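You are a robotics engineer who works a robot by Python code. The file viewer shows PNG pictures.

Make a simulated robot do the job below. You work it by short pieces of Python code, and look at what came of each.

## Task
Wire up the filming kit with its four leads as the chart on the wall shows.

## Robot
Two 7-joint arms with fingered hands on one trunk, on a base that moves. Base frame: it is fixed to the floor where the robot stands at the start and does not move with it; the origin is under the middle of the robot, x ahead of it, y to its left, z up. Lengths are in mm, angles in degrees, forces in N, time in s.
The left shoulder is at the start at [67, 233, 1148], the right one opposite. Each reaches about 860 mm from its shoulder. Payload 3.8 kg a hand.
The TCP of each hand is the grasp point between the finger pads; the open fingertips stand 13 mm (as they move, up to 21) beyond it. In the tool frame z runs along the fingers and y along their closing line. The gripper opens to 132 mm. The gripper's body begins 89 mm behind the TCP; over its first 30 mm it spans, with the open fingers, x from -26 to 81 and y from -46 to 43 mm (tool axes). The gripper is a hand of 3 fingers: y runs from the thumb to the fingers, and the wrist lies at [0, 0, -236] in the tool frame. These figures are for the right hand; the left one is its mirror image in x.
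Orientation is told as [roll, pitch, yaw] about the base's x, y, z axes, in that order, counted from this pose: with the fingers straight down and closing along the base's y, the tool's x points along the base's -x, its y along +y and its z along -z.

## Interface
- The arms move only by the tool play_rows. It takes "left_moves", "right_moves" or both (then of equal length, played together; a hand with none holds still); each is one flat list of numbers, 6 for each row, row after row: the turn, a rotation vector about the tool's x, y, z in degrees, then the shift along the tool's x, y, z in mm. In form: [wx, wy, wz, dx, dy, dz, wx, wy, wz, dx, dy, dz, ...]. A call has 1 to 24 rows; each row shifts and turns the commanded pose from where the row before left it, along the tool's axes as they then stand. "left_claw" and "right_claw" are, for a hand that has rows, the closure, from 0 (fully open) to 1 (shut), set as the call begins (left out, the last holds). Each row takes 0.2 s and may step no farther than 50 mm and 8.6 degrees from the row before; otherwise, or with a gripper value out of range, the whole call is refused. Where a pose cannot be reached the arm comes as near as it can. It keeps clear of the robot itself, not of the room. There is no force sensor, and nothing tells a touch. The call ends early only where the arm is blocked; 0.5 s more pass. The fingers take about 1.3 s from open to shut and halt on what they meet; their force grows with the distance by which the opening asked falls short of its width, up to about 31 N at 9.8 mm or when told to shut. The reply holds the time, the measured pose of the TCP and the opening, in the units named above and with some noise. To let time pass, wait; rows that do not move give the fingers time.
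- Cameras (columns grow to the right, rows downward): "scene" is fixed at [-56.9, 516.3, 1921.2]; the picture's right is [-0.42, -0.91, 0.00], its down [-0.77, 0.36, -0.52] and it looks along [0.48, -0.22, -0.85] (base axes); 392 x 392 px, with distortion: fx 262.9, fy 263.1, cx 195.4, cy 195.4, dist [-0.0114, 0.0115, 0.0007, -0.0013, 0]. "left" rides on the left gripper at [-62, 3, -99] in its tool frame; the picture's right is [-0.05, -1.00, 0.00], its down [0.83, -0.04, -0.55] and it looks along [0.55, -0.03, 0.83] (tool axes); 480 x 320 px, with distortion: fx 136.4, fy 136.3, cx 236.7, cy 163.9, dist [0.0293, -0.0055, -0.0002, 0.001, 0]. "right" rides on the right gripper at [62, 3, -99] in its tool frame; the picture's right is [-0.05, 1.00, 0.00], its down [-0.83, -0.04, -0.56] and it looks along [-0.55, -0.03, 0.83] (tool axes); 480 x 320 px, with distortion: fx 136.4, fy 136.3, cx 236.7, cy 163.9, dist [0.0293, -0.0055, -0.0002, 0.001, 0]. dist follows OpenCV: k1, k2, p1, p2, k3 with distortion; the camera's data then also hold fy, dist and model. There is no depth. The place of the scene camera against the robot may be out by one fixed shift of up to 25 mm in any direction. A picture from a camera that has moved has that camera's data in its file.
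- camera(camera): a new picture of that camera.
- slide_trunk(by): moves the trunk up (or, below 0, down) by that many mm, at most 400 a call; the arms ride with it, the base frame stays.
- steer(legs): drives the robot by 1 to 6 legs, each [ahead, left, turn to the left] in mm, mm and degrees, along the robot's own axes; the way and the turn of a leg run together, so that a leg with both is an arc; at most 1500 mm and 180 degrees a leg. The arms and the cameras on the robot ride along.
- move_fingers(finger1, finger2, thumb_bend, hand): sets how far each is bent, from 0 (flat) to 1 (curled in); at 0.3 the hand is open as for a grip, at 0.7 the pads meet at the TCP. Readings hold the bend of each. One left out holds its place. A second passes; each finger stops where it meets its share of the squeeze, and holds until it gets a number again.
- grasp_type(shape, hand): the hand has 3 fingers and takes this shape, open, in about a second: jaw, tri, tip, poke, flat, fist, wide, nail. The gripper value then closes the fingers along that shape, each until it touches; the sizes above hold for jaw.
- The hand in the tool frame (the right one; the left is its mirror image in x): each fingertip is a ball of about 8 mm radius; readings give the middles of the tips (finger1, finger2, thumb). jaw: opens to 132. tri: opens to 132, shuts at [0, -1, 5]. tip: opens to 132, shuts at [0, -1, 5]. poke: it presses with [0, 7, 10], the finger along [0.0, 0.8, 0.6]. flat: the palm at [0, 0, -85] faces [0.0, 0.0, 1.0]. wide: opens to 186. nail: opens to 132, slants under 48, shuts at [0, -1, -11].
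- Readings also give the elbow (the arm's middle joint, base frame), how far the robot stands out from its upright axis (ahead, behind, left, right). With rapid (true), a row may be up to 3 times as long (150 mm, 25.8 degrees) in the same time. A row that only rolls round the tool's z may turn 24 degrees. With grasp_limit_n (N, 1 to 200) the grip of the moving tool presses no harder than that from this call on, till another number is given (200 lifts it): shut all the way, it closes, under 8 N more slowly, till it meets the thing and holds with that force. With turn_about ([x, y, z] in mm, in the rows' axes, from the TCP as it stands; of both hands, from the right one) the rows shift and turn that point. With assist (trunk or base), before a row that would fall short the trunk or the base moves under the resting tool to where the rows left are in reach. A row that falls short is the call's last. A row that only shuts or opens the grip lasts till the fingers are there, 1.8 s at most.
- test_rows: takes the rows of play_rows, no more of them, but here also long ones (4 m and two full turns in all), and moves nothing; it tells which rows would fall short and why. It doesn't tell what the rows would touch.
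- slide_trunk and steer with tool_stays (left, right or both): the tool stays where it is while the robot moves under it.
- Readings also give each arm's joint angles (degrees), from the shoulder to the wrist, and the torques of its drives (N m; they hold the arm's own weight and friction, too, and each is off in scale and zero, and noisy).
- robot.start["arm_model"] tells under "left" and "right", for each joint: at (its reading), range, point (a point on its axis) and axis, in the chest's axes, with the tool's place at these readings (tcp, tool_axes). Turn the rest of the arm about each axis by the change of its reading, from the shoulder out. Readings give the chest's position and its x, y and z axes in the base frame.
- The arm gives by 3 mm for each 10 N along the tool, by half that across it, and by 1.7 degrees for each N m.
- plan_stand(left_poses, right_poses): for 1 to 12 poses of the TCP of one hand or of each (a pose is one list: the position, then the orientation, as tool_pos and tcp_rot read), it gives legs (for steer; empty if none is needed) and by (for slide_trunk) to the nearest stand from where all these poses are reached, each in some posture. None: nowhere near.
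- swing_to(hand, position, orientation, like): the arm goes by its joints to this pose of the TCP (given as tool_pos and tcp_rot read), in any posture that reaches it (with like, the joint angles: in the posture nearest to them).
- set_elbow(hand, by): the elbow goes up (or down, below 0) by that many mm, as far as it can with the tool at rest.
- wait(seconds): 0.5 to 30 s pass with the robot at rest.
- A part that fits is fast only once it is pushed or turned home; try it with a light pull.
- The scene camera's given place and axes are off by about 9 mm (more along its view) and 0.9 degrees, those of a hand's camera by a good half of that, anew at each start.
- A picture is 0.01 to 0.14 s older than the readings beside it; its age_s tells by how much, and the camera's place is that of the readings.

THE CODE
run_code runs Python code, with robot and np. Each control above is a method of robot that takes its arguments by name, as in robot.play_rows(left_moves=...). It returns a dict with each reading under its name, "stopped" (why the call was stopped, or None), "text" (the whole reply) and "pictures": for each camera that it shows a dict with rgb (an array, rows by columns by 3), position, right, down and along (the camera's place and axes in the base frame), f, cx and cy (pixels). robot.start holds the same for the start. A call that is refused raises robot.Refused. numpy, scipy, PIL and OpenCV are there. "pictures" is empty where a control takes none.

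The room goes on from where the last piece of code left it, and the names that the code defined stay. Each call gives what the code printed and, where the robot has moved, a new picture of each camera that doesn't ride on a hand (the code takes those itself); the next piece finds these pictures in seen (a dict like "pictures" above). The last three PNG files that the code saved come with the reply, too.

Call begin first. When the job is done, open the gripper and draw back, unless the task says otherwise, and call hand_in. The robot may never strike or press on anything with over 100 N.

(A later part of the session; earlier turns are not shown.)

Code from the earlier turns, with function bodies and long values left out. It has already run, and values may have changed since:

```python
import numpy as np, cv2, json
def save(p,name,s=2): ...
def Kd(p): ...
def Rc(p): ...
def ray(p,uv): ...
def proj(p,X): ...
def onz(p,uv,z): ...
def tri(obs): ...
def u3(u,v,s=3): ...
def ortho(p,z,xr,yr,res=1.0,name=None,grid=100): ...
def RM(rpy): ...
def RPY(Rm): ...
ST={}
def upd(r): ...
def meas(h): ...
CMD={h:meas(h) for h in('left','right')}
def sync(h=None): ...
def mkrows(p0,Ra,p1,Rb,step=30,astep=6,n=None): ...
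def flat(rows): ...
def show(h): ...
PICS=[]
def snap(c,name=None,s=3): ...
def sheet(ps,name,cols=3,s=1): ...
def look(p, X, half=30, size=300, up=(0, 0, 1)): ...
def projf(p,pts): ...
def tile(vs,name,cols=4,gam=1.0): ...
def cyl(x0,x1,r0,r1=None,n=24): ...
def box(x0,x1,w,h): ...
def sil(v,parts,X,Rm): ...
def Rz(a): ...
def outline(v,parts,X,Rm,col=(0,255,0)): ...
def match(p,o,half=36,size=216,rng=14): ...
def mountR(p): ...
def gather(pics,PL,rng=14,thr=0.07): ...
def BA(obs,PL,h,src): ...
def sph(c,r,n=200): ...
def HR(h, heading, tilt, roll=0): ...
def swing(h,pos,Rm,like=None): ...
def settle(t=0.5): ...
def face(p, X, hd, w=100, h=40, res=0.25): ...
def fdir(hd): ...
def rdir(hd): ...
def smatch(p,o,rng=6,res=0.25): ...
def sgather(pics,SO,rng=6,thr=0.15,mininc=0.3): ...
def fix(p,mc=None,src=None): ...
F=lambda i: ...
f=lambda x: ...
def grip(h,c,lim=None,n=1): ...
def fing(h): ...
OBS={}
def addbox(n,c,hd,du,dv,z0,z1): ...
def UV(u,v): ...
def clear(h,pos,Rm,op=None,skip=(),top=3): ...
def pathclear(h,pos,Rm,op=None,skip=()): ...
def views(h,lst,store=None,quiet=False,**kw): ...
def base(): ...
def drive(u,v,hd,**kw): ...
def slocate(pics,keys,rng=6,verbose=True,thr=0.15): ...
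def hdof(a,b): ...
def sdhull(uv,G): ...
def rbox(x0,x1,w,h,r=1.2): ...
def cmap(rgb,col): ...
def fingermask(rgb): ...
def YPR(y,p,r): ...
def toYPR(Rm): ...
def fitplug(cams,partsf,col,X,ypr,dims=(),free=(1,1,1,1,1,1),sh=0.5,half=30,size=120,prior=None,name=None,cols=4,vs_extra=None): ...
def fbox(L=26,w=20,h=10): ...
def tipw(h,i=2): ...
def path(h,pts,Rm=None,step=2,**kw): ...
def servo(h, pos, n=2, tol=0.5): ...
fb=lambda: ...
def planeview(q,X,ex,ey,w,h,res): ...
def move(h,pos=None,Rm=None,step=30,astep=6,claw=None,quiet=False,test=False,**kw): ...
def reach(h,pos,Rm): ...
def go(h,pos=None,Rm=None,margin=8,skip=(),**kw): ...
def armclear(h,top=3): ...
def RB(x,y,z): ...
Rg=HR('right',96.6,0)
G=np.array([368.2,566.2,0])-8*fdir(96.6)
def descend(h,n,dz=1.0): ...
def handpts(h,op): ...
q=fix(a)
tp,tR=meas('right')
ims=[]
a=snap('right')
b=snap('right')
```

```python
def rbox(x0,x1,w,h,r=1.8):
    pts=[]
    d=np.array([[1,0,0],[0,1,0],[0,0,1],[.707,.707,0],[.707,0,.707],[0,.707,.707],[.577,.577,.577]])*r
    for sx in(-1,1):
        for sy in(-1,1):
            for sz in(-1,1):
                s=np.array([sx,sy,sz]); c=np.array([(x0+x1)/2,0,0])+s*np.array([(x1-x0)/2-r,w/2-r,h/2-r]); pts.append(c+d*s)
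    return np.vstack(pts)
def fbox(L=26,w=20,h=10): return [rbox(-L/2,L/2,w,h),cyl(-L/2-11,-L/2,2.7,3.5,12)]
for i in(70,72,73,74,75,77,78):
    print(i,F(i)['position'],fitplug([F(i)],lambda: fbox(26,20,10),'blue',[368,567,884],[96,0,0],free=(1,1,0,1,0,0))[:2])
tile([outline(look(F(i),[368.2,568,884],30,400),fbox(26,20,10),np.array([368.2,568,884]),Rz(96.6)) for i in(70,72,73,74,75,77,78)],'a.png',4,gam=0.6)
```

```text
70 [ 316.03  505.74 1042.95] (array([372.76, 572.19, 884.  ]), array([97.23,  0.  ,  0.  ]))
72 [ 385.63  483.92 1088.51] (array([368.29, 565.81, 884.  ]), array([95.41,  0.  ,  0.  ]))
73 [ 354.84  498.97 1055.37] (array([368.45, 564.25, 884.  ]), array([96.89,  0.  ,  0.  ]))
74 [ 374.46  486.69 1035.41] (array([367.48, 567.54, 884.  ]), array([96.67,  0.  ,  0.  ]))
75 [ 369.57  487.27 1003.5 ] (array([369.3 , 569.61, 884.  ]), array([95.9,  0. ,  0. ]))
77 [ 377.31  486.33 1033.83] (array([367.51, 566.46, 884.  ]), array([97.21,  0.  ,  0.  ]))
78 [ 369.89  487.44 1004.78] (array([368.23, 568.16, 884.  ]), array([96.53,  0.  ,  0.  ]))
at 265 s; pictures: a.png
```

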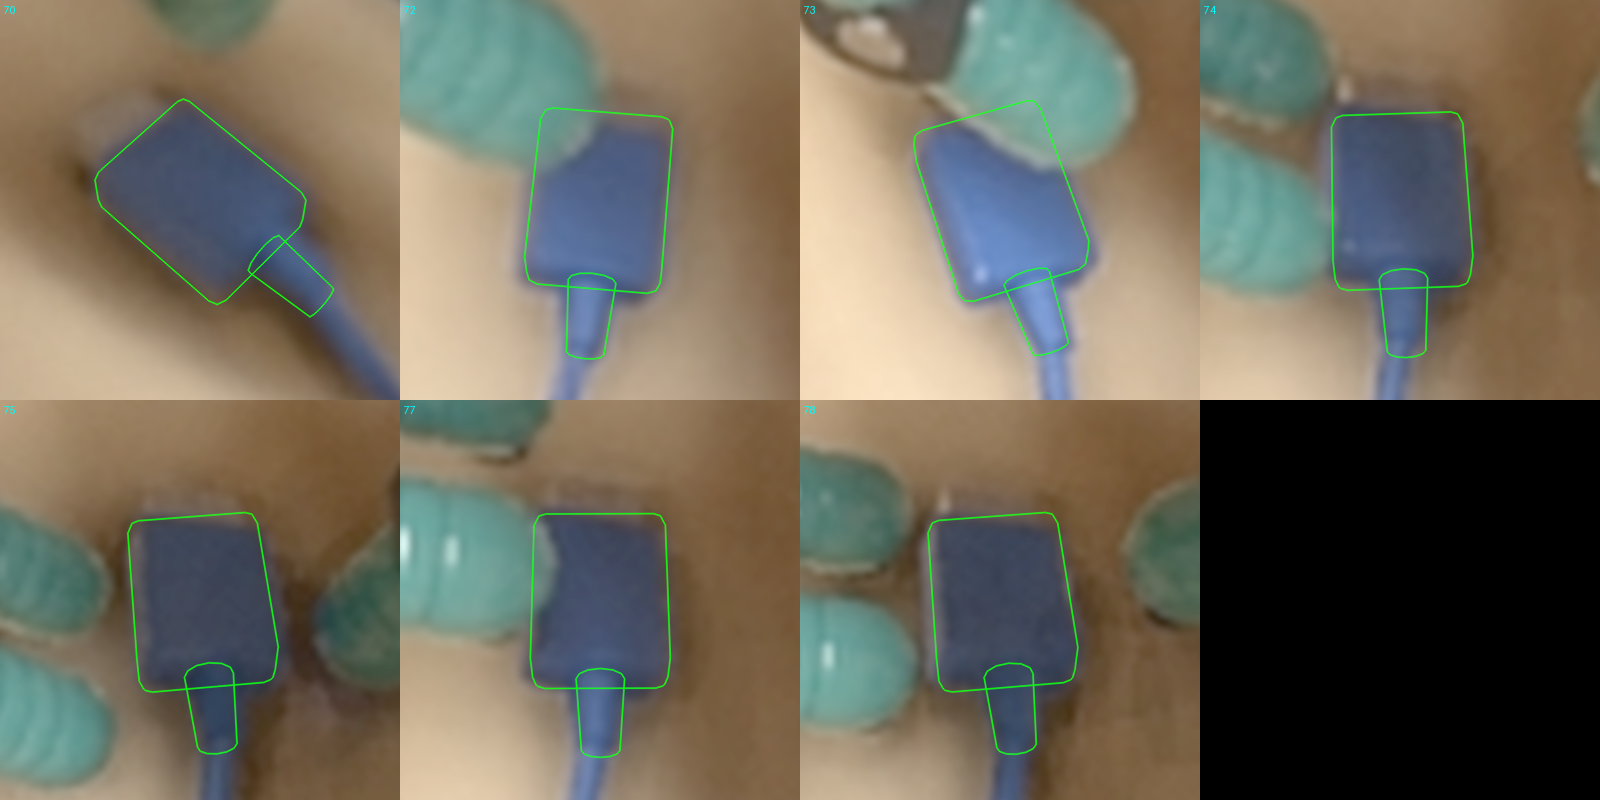

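```python
move('right',CMD['right'][0]+[0,1.3,-12],step=3,quiet=True); print(armclear('right'))
def descend(h,n,dz=1.0,stop=None):
    for i in range(n):
        move(h,CMD[h][0]-[0,0,dz],quiet=True); p=meas(h)[0]
        print(round(CMD[h][0][2],1),p,ST[h+'_joint torques'])
        if stop and p[2]-CMD[h][0][2]>stop: break
descend('right',11,stop=1.8)
a=snap('right'); tile([look(fix(a),G+[0,0,885],60,700)],'a.png',gam=0.7); print(armclear('right'))
```

```text
[(16, 'screen'), (66, 'lamppanel'), (79, 'michead')]
883.8 [370.7 560.9 884.4] [17.72, 4.44, 5.07, -0.67, -0.17, 0.09, -0.1]
882.8 [370.5 560.6 883.1] [17.06, 4.34, 4.47, -0.62, -0.28, 0.1, -0.02]
881.8 [369.3 560.6 881.2] [17.18, 5.07, 5.01, -0.3, -0.26, 0.1, 0.01]
880.8 [371.  560.7 880.6] [17.46, 3.91, 4.78, -0.54, -0.18, 0.15, -0.11]
879.8 [370.8 560.7 880.6] [17.36, 3.82, 4.79, -0.5, -0.17, 0.1, -0.03]
878.8 [368.9 560.7 879.3] [17.15, 5.35, 4.98, -0.49, -0.16, 0.15, -0.11]
877.8 [371.  561.5 878.1] [17.54, 3.73, 4.88, -0.6, -0.24, 0.12, -0.06]
876.8 [371.1 561.9 877.5] [17.03, 4.37, 4.7, -0.67, -0.27, 0.15, -0.11]
875.8 [370.6 562.  877.2] [16.71, 3.63, 4.67, -0.31, -0.06, 0.21, -0.12]
874.8 [370.  561.2 877.4] [15.05, 3.56, 4.06, 0.06, -0.22, 0.32, -0.11]
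[(13, 'screen'), (65, 'lamppanel'), (79, 'michead')]
at 271 s; pictures: scene, a.png
```

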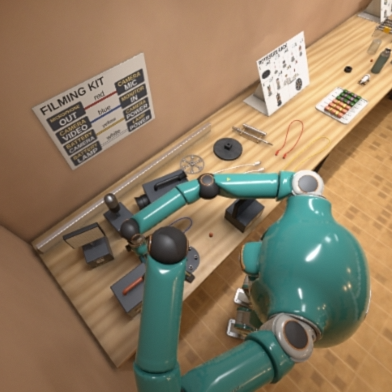

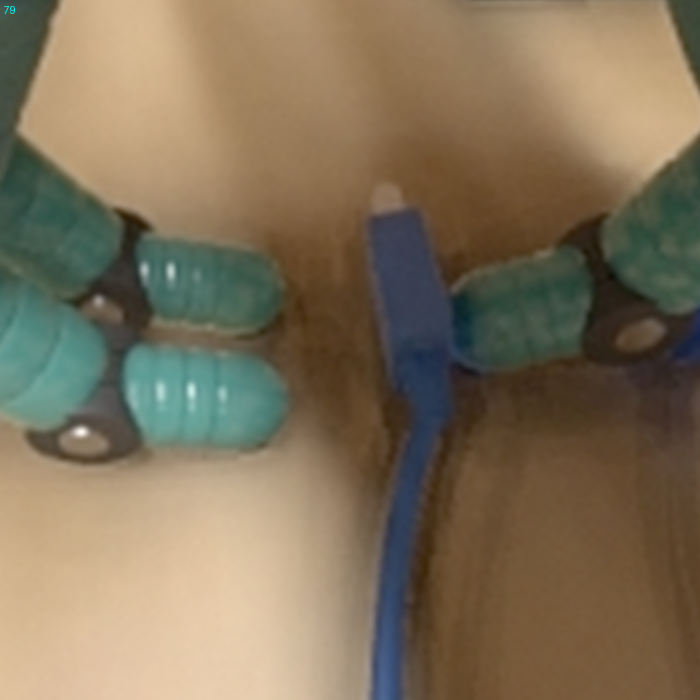

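```python
move('right',CMD['right'][0]+[0,0,12],step=3,quiet=True); b=snap('right')
move('right',CMD['right'][0]+[4,0,50],step=8,quiet=True); settle(); c=snap('right')
tile([look(fix(p),[395,565,885],70,520) for p in (a,b,c)],'a.png',3,gam=0.7); save(c,'b.png',2)
```

```text
at 274 s; pictures: scene, a.png, b.png
```

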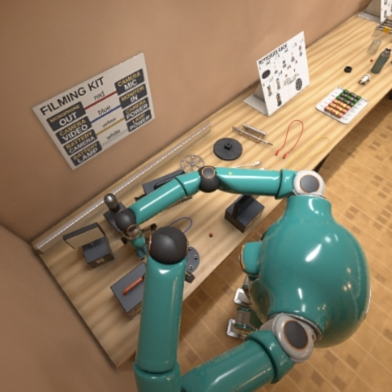

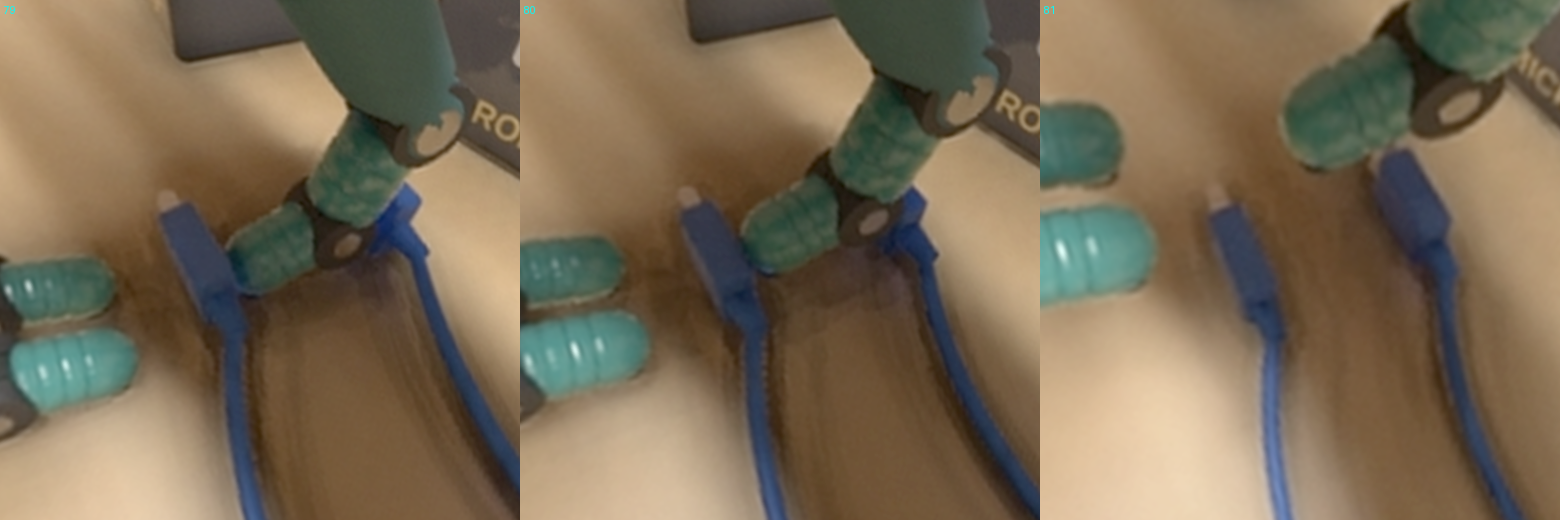

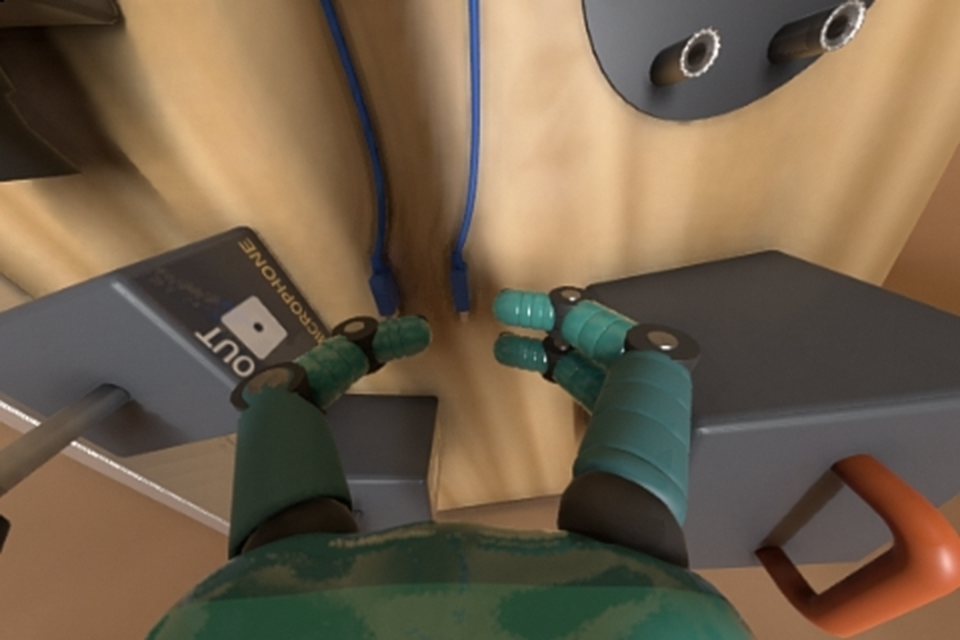

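```python
fbB=lambda: fbox(26,20,10)
X,ypr,_,_=fitplug([fix(c),fix(b)],fbB,'blue',[378,567,889],[96,0,90],free=(1,1,0,1,0,1),name='a.png'); print(X,ypr)
print(fitplug([fix(c)],fbB,'blue',[426,572,889],[96,0,90],free=(1,1,0,1,0,1),name='b.png')[:2])
```

```text
[380.25 565.22 889.  ] [96.34  0.   83.65]
(array([428.04, 570.16, 889.  ]), array([95.87,  0.  , 80.86]))
at 274 s; pictures: a.png, b.png
```

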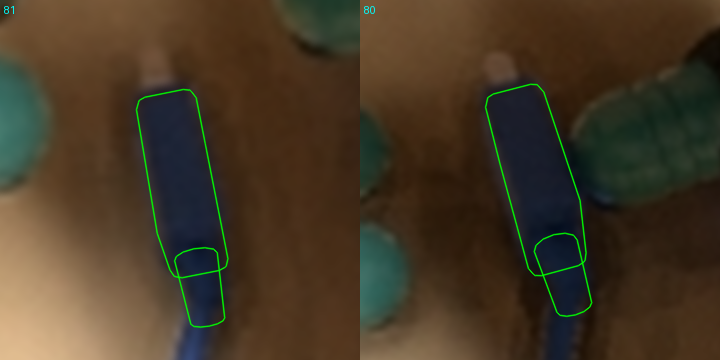

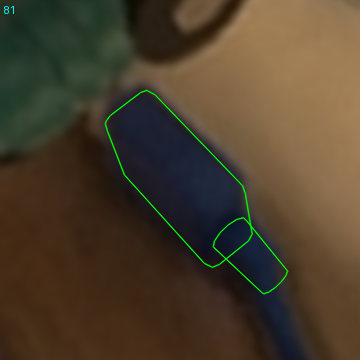

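```python
grip('right',0.86); fing('right')
G=np.array([380.3,565.2,0])-7*fdir(96.4); Rg=HR('right',96.6,0)
go('right',G+[0,0,910],Rg,margin=2,step=8,quiet=True); servo('right',G+[0,0,910])
move('right',CMD['right'][0]-[0,0,29],step=4); a=snap('right')
grip('right',1,lim=6); fing('right'); show('right'); b=snap('right')
move('right',CMD['right'][0]+[0,0,24],step=6); fing('right'); c=snap('right')
tile([look(fix(p),p['tp']+[0,0,10],45,500) for p in (a,b,c)],'a.png',3,gam=0.7)
```

```text
right nail open 16.5 bend [0.71, 0.71, 0.54] tips [[12.1, 16.1, -10.8], [-11.8, 15.2, -11.4], [0.2, -18.0, -11.6]]
right pos [383.3 557.4 880.9] rpy [-0.5  0.2 96.3] err [ 2.66  0.67 -1.8 ] [-0.14 -0.52 -0.3 ] open 17.9 j [101.7, 14.6, -76.7, 48.1, 88.6, -85.1, -84.2] elb [413.5, 262.4, 1140.5]
right nail open 5.1 bend [0.75, 0.73, 0.57] tips [[11.2, 5.8, -10.0], [-11.9, 12.4, -10.8], [0.0, -15.0, -10.7]]
right pos [380.7 556.9 881.7] rpy [-0.1  0.1 96.3] err [ 0.06  0.17 -1.  ] [-0.09 -0.11 -0.3 ] open 5.1 j [101.7, 14.6, -76.5, 48.2, 88.7, -85.1, -84.3] elb [413.2, 259.7, 1146.6]
right pos [380.6 556.9 906.8] rpy [-0.1  0.1 96.3] err [-0.04  0.17  0.1 ] [-0.09 -0.11 -0.3 ] open 4.3 j [104.0, 15.7, -76.9, 49.0, 91.0, -86.5, -84.0] elb [414.9, 260.4, 1160.1]
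right nail open 4.3 bend [0.75, 0.73, 0.58] tips [[11.7, 7.4, -10.3], [-12.9, 10.5, -10.9], [0.4, -13.4, -12.0]]
at 282 s; pictures: scene, a.png
```

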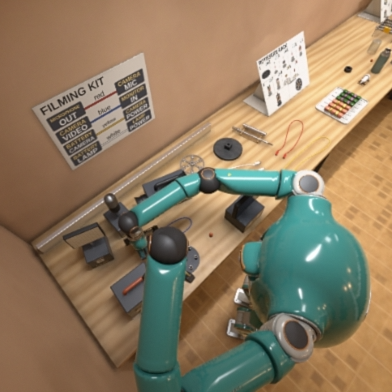

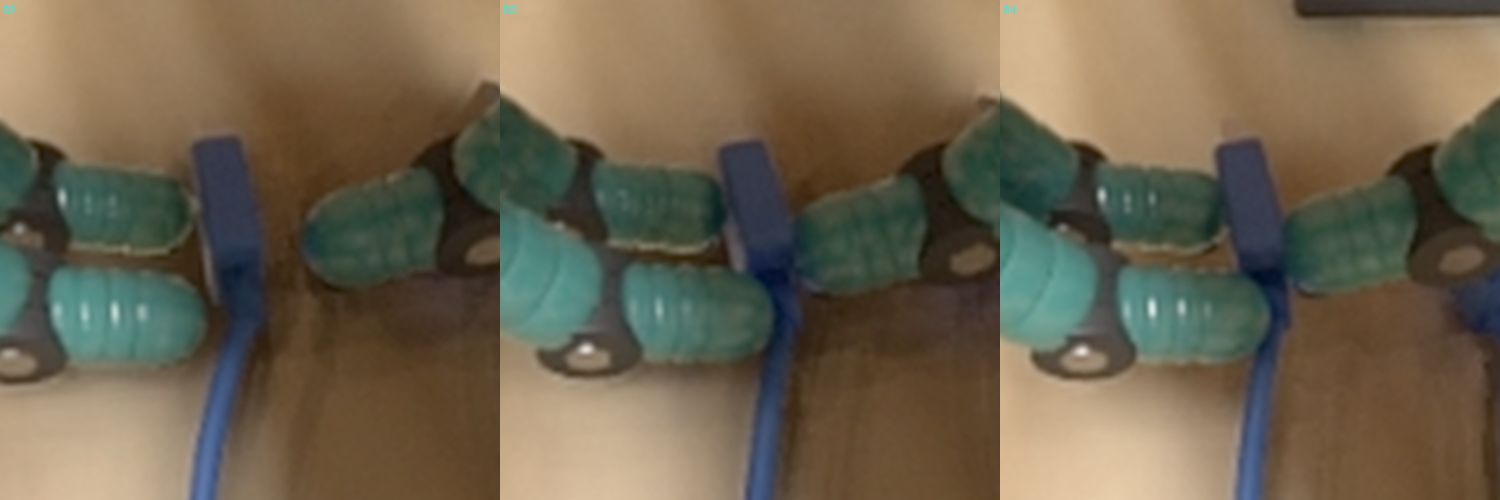

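```python
go('right',[400,545,1000],step=15,margin=2,quiet=True); a=snap('left')
go('right',[420,480,1100],step=15); settle(1); b=snap('left'); c=snap('right'); s=snap('scene'); fing('right')
sheet([a,b,c],'a.png',2,1.6); tile([look(fix(s),[420,450,950],300,900)],'b.png')
```

```text
right pos [ 422.2  479.8 1100.7] rpy [-0.1  0.1 96.2] err [ 2.2 -0.2  0.7] [-0.09 -0.11 -0.4 ] open 4.3 j [116.1, 35.8, -69.0, 67.4, 100.8, -103.2, -79.7] elb [475.5, 196.8, 1265.3]
right nail open 4.3 bend [0.75, 0.73, 0.58] tips [[11.7, 7.4, -10.3], [-12.9, 10.5, -10.9], [0.4, -13.4, -12.0]]
at 288 s; pictures: scene, a.png, b.png
```

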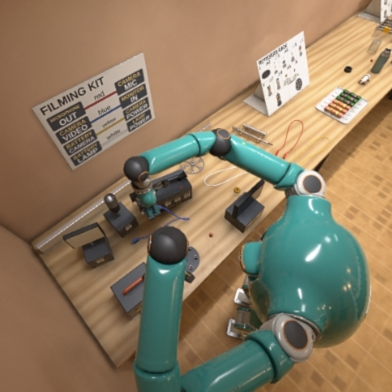

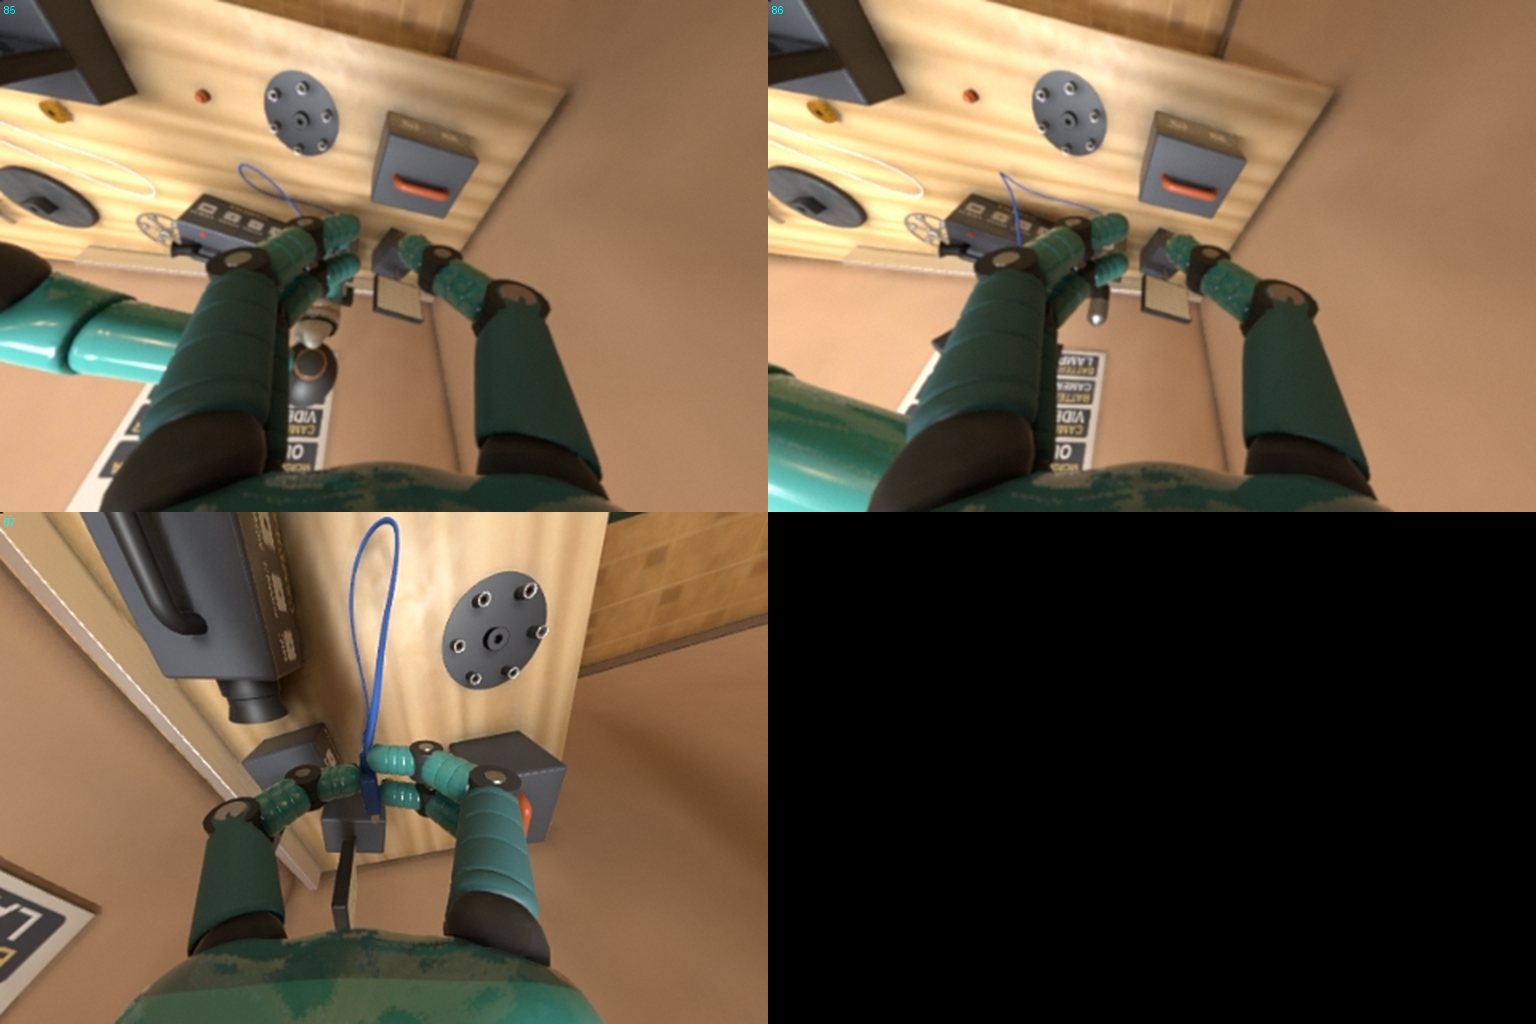

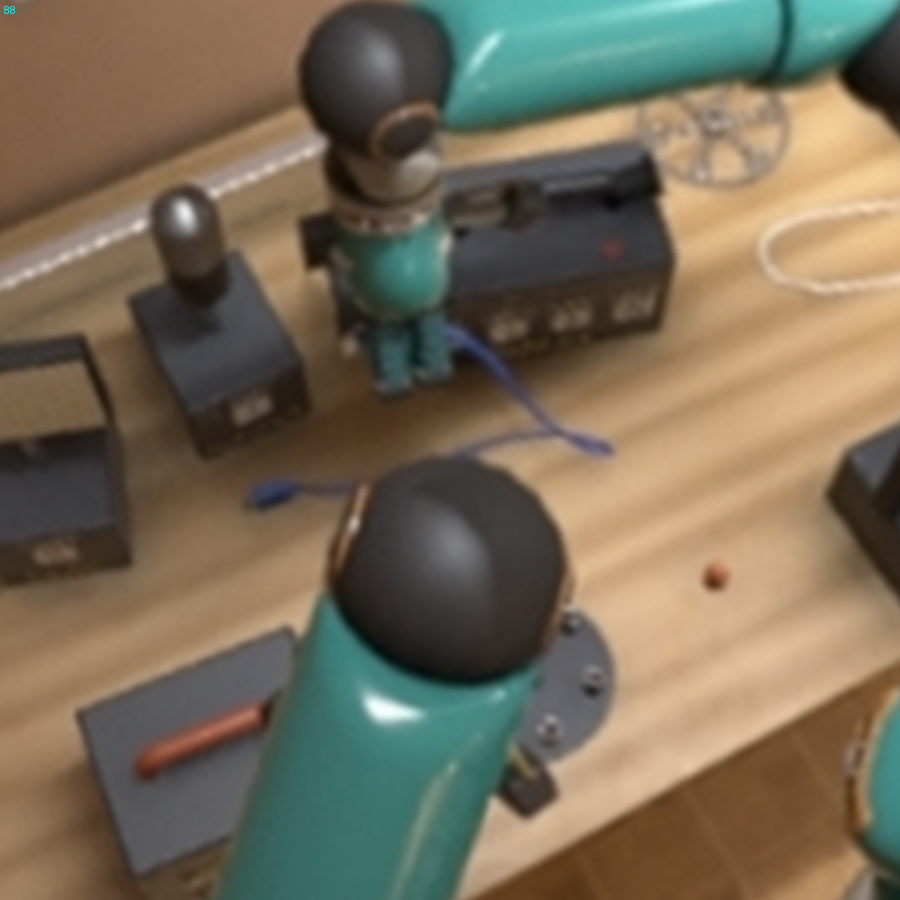

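```python
go('right',[440,380,1090],HR('right',110,0),step=10,astep=3,quiet=True); a=snap('right')
go('right',[450,280,1080],HR('right',125,0),step=10,astep=3); settle(1); c=snap('right'); s=snap('scene'); fing('right')
grip('left',0.0); b=snap('left')
sheet([a,b,c],'a.png',2,1.6); tile([look(fix(s),[420,400,950],300,900)],'b.png'); print(armclear('right'))
```

```text
right pos [ 450.9  280.9 1079.2] rpy [  0.1   0.  124.8] err [ 0.9  0.9 -0.8] [-0.06  0.08 -0.2 ] open 4.3 j [103.6, 70.9, -60.1, 114.0, 109.2, -101.4, -97.3] elb [563.0, 12.1, 1244.5]
right nail open 4.3 bend [0.75, 0.73, 0.58] tips [[11.7, 7.4, -10.3], [-12.9, 10.5, -10.9], [0.4, -13.4, -12.0]]
[(65, 'screen'), (186, 'mon'), (227, 'camhandle')]
at 295 s; pictures: scene, a.png, b.png
```

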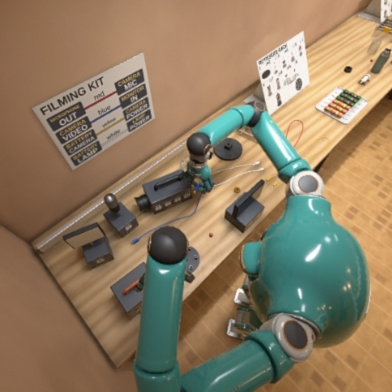

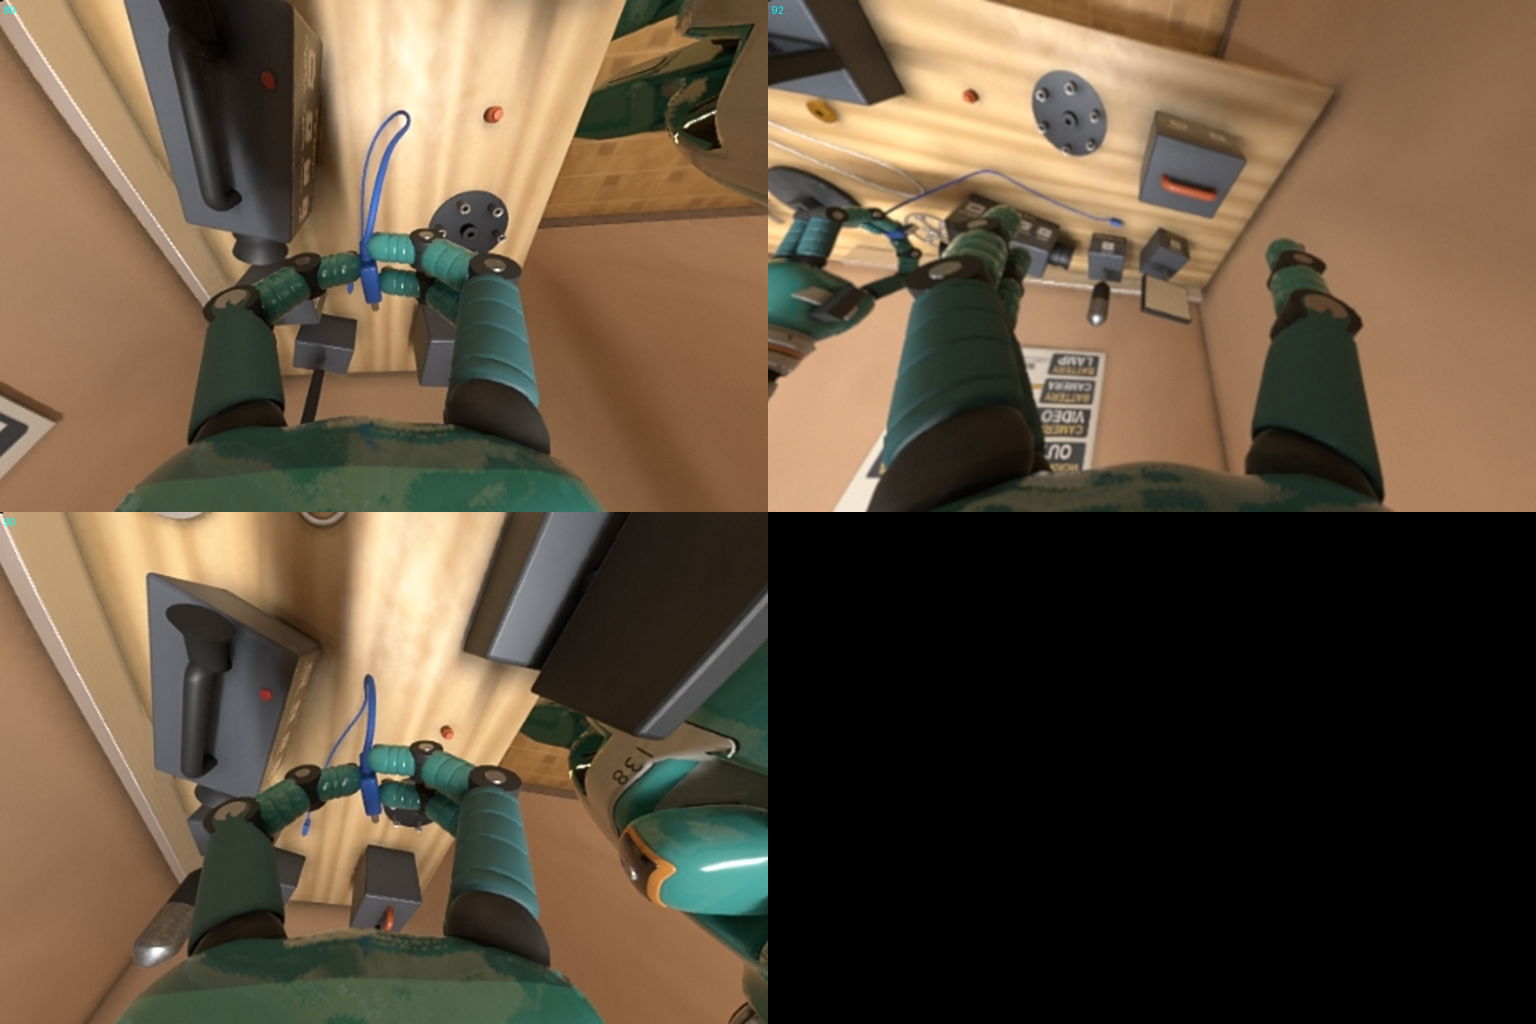

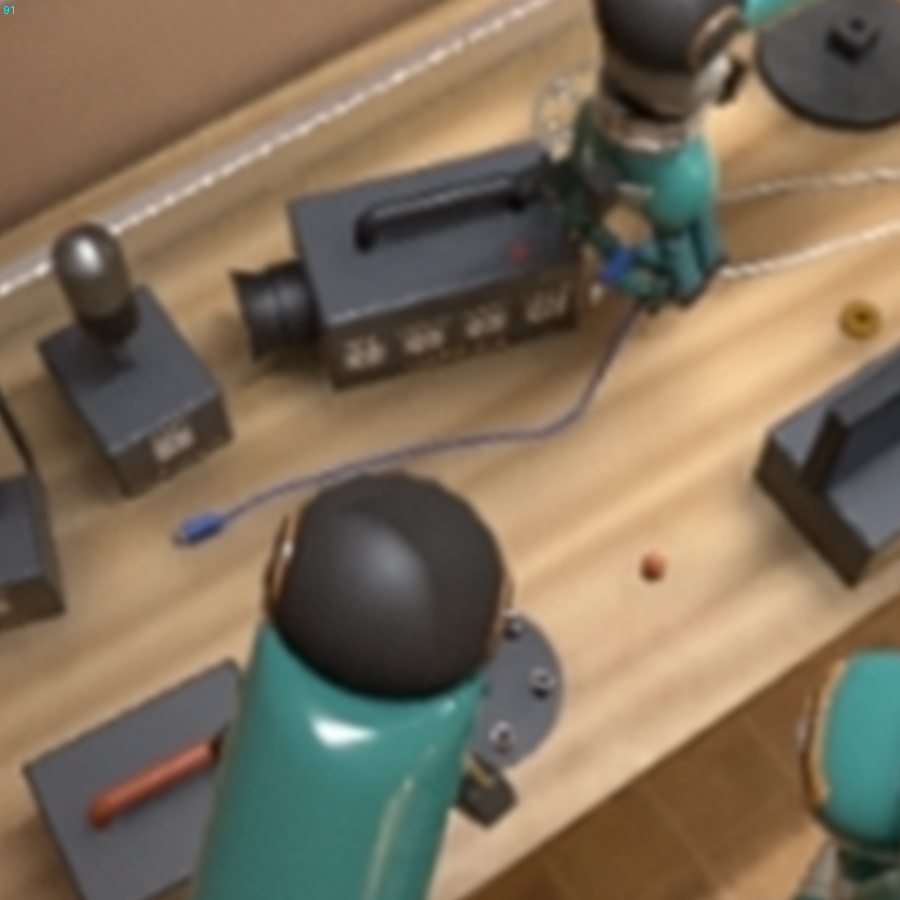

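```python
go('right',[490,230,1100],HR('right',130,0),step=8,astep=3,quiet=True); a=snap('right'); print(armclear('right'))
go('right',[510,140,1100],HR('right',135,0),step=8,astep=3); settle(1); c=snap('right'); s=snap('scene'); fing('right'); b=snap('left')
sheet([a,b,c],'a.png',2,1.6); tile([look(fix(s),[420,350,950],300,900)],'b.png'); print(armclear('right'))
```

```text
[(73, 'screen'), (189, 'mon'), (248, 'bench')]
right pos [ 511.5  141.2 1099. ] rpy [ -0.1   0.  134.6] err [ 1.5  1.2 -1. ] [ 0.07 -0.07 -0.4 ] open 4.3 j [93.9, 100.0, -51.5, 122.6, 116.5, -101.6, -126.4] elb [526.4, -145.8, 1261.1]
right nail open 4.3 bend [0.75, 0.73, 0.58] tips [[11.7, 7.4, -10.3], [-12.9, 10.5, -10.9], [0.4, -13.4, -12.0]]
[(89, 'screen'), (189, 'mon'), (248, 'bench')]
at 302 s; pictures: scene, a.png, b.png
```

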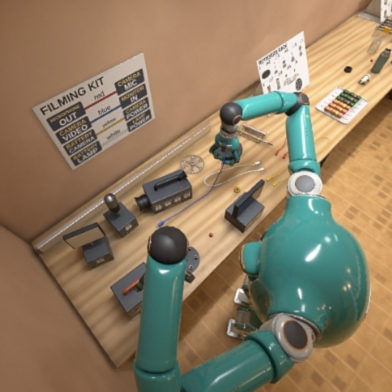

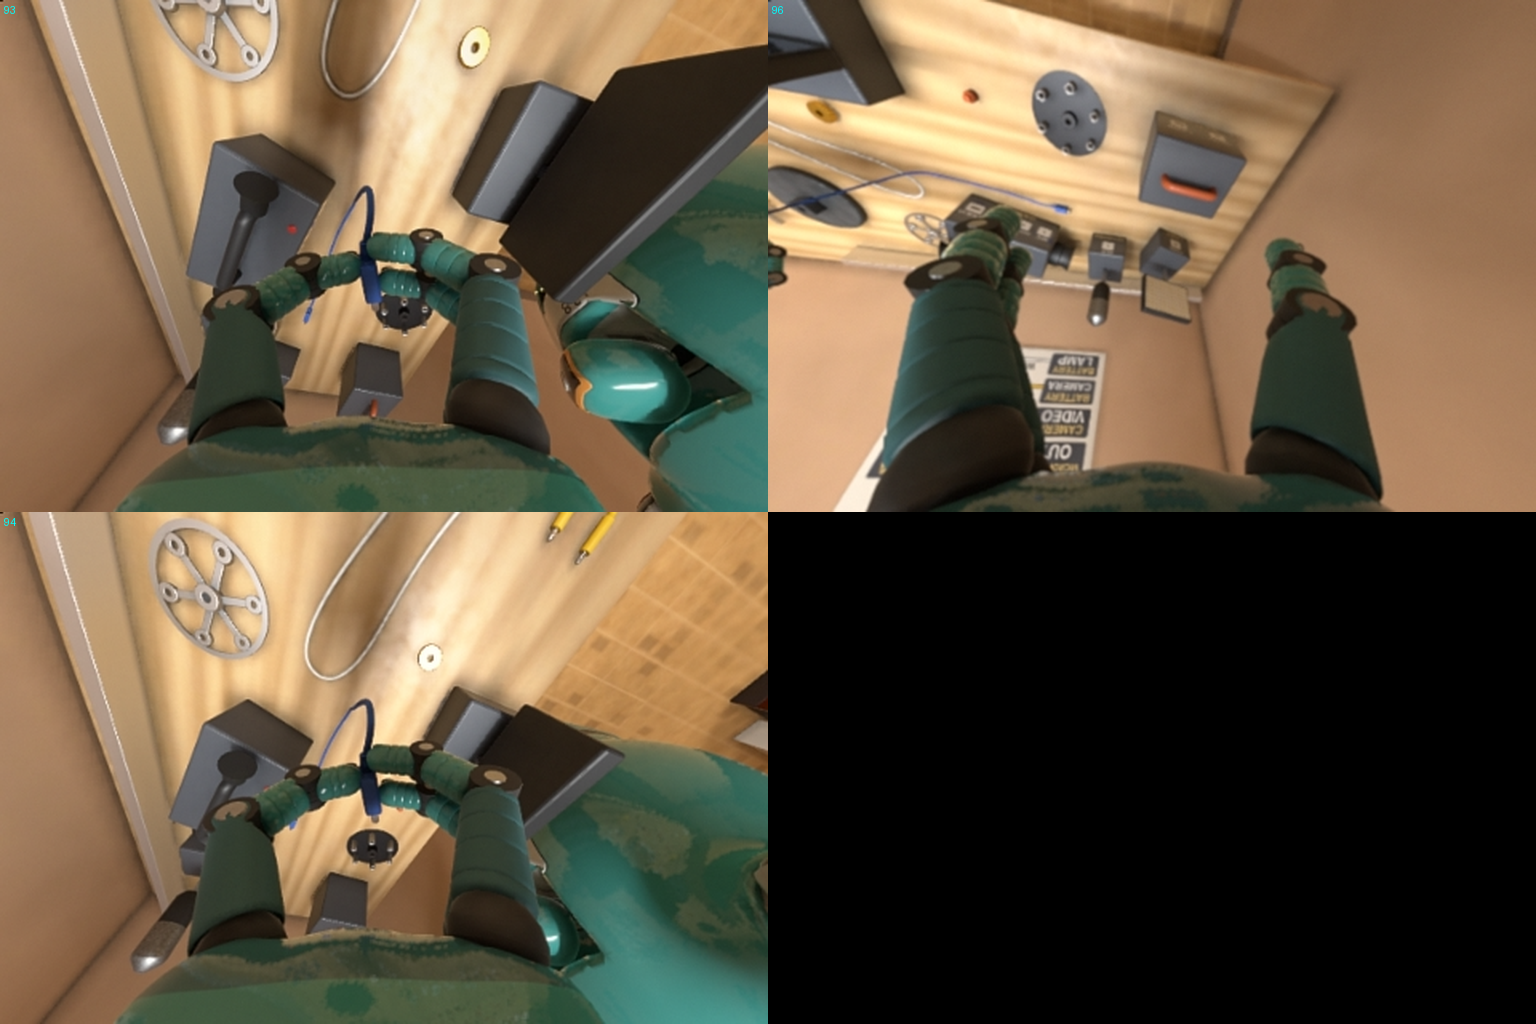

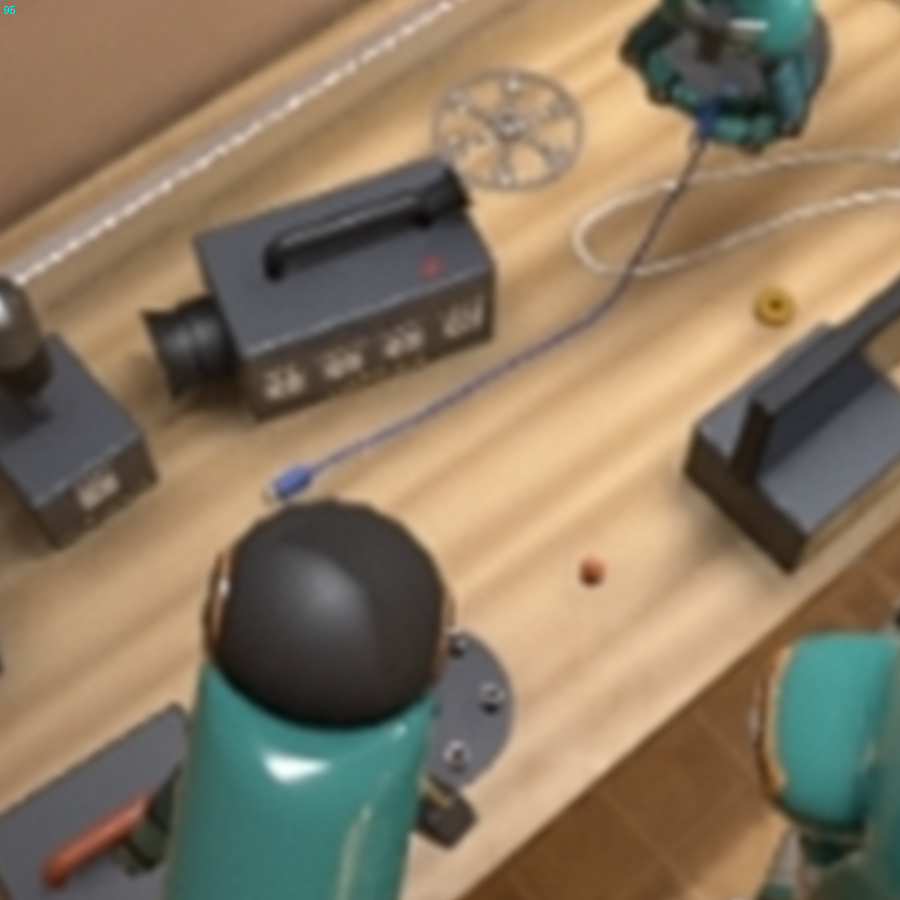

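```python
drive(40,70,25,tool_stays='right'); show('right'); show('left'); print(armclear('left'),armclear('right'))
X1=onz(fix(s),projf(fix(s),onz(look(fix(s),[420,350,950],300,900),(292,482),888))[0],888); print(X1)
upd(robot.grasp_type(shape='nail',hand='left')); grip('left',0.6)
go('left',X1+[-20,0,200],HR('left',40,0))
V=views('left',[(X1+[-10,0,70],(15,0)),(X1+[-10,0,70],(60,0)),(X1+[-12,0,60],(100,0))],margin=4)
tile([look(fix(p),X1,45,480) for p in V],'a.png',3)
```

```text
drive None [14.3 80.9 25.2] uv [41.11 71.13] out [546.0, 280.0, 507.0, 464.0]
right pos [ 510.4  145.2 1099. ] rpy [ -0.2   0.3 135. ] err [0. 0. 0.] [0. 0. 0.] open 4.3 j [105.9, 58.0, -59.2, 94.9, 102.9, -107.1, -135.9] elb [474.9, -135.6, 1242.4]
left pos [ 302.1  402.1 1232.1] rpy [   0.    14.6 -174.3] err [0. 0. 0.] [0. 0. 0.] open 131.9 j [117.4, 70.5, -48.8, 108.6, 113.0, -109.6, -36.7] elb [67.8, 586.7, 1303.3]
[(115, 'wallL'), (255, 'bathandle'), (261, 'bat')] [(143, 'screen'), (241, 'mon'), (272, 'bench')]
[462.95 452.18 888.  ]
left pos [ 445.5  451.6 1084.5] rpy [   0.     0.1 -140.3] err [ 2.55 -0.58 -3.5 ] [ 0.06 -0.08 -0.3 ] open 52.8 j [112.1, 52.0, -72.3, 75.4, 102.7, -100.9, -26.1] elb [167.6, 545.2, 1257.5]
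left pos [453.9 451.5 956.7] rpy [  -0.1    0.  -164.8] err [ 0.95 -0.68 -1.3 ] [0.1  0.03 0.2 ] open 52.8 j [100.1, 49.9, -74.6, 79.5, 94.7, -89.4, -49.3] elb [174.8, 555.4, 1194.1]
Traceback (most recent call last):
  File "code53", line 5, in <module>
    V=views('left',[(X1+[-10,0,70],(15,0)),(X1+[-10,0,70],(60,0)),(X1+[-12,0,60],(100,0))],margin=4)
  File "code21", line 51, in views
    go(h,ps,HR(h,*hd),quiet=quiet,**kw); settle(); p=snap(h); out.append(p)
    ~~^^^^^^^^^^^^^^^^^^^^^^^^^^^^^^^^^
  File "code36", line 29, in go
    if c[0][0]<margin: raise RuntimeError('too near: %s'%c)
                       ^^^^^^^^^^^^^^^^^^^^^^^^^^^^^^^^^^^^
RuntimeError: too near: [(0.7, 'cam'), (16.6, 'lens'), (24.7, 'camhandle')]
at 313 s; pictures: scene
```

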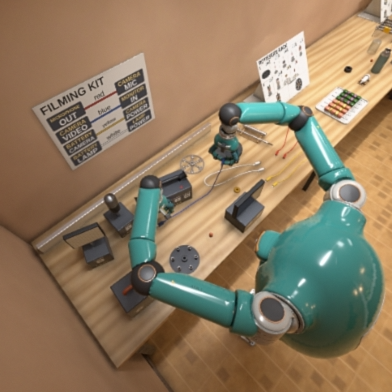

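```python
V=[PICS[-1]]+views('left',[(X1+[-30,0,70],(50,0)),(X1+[-35,-10,70],(100,0))],margin=4)
for r0 in(90,10): print(fitplug([fix(p) for p in V],fbB,'blue',X1,[100,0,r0],name='a.png' if r0==90 else 'b.png')[:2])
```

```text
left pos [433.2 452.8 957.9] rpy [   0.    -0.2 -129.9] err [ 0.25  0.62 -0.1 ] [-0.15  0.13  0.1 ] open 52.8 j [100.2, 53.9, -75.4, 86.0, 95.9, -88.5, -11.6] elb [155.5, 568.8, 1199.5]
left pos [429.  443.3 956.9] rpy [  0.    0.1 -80.1] err [ 1.05  1.12 -1.1 ] [ 0.1   0.02 -0.1 ] open 52.8 j [101.9, 54.0, -78.1, 88.0, 97.1, -86.9, 40.0] elb [155.6, 566.5, 1207.8]
(array([463.38, 451.39, 890.2 ]), array([102.93,   0.98,  80.8 ]))
(array([461.73, 449.92, 895.26]), array([101.73,   0.8 ,  73.82]))
at 318 s; pictures: scene, a.png, b.png
```

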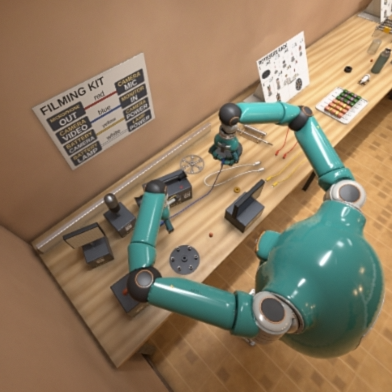

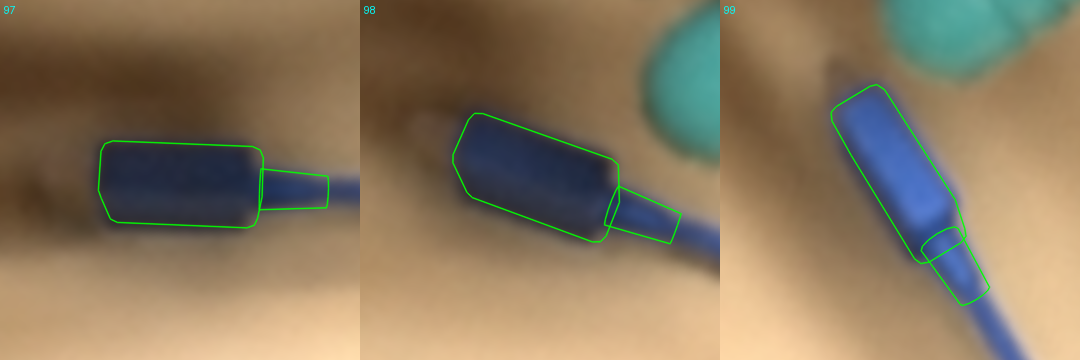

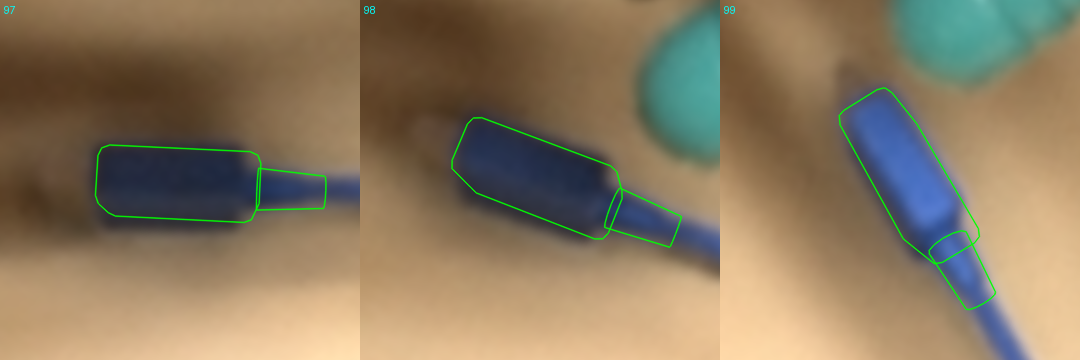

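```python
go('left',[425,440,965],HR('left',70,0),quiet=True); vs=[]
for hd in (105,75,45,15,-15,-45):
    go('right',[500,150,1100],HR('right',hd,0),astep=4,quiet=True); settle(); p=snap('left'); vs.append(look(fix(p),[463,445,888],50,400))
show('right'); tile(vs,'a.png',3,gam=0.8); s=snap('scene'); tile([look(fix(s),[450,300,950],300,900)],'b.png')
```

```text
right pos [ 501.   150.9 1101.5] rpy [  0.1  -0.1 -45. ] err [1.  0.9 1.5] [ 0.   -0.14  0.  ] open 4.3 j [124.2, 62.1, -85.3, 96.5, 115.1, -92.2, 40.9] elb [452.5, -143.6, 1311.9]
at 334 s; pictures: scene, a.png, b.png
```

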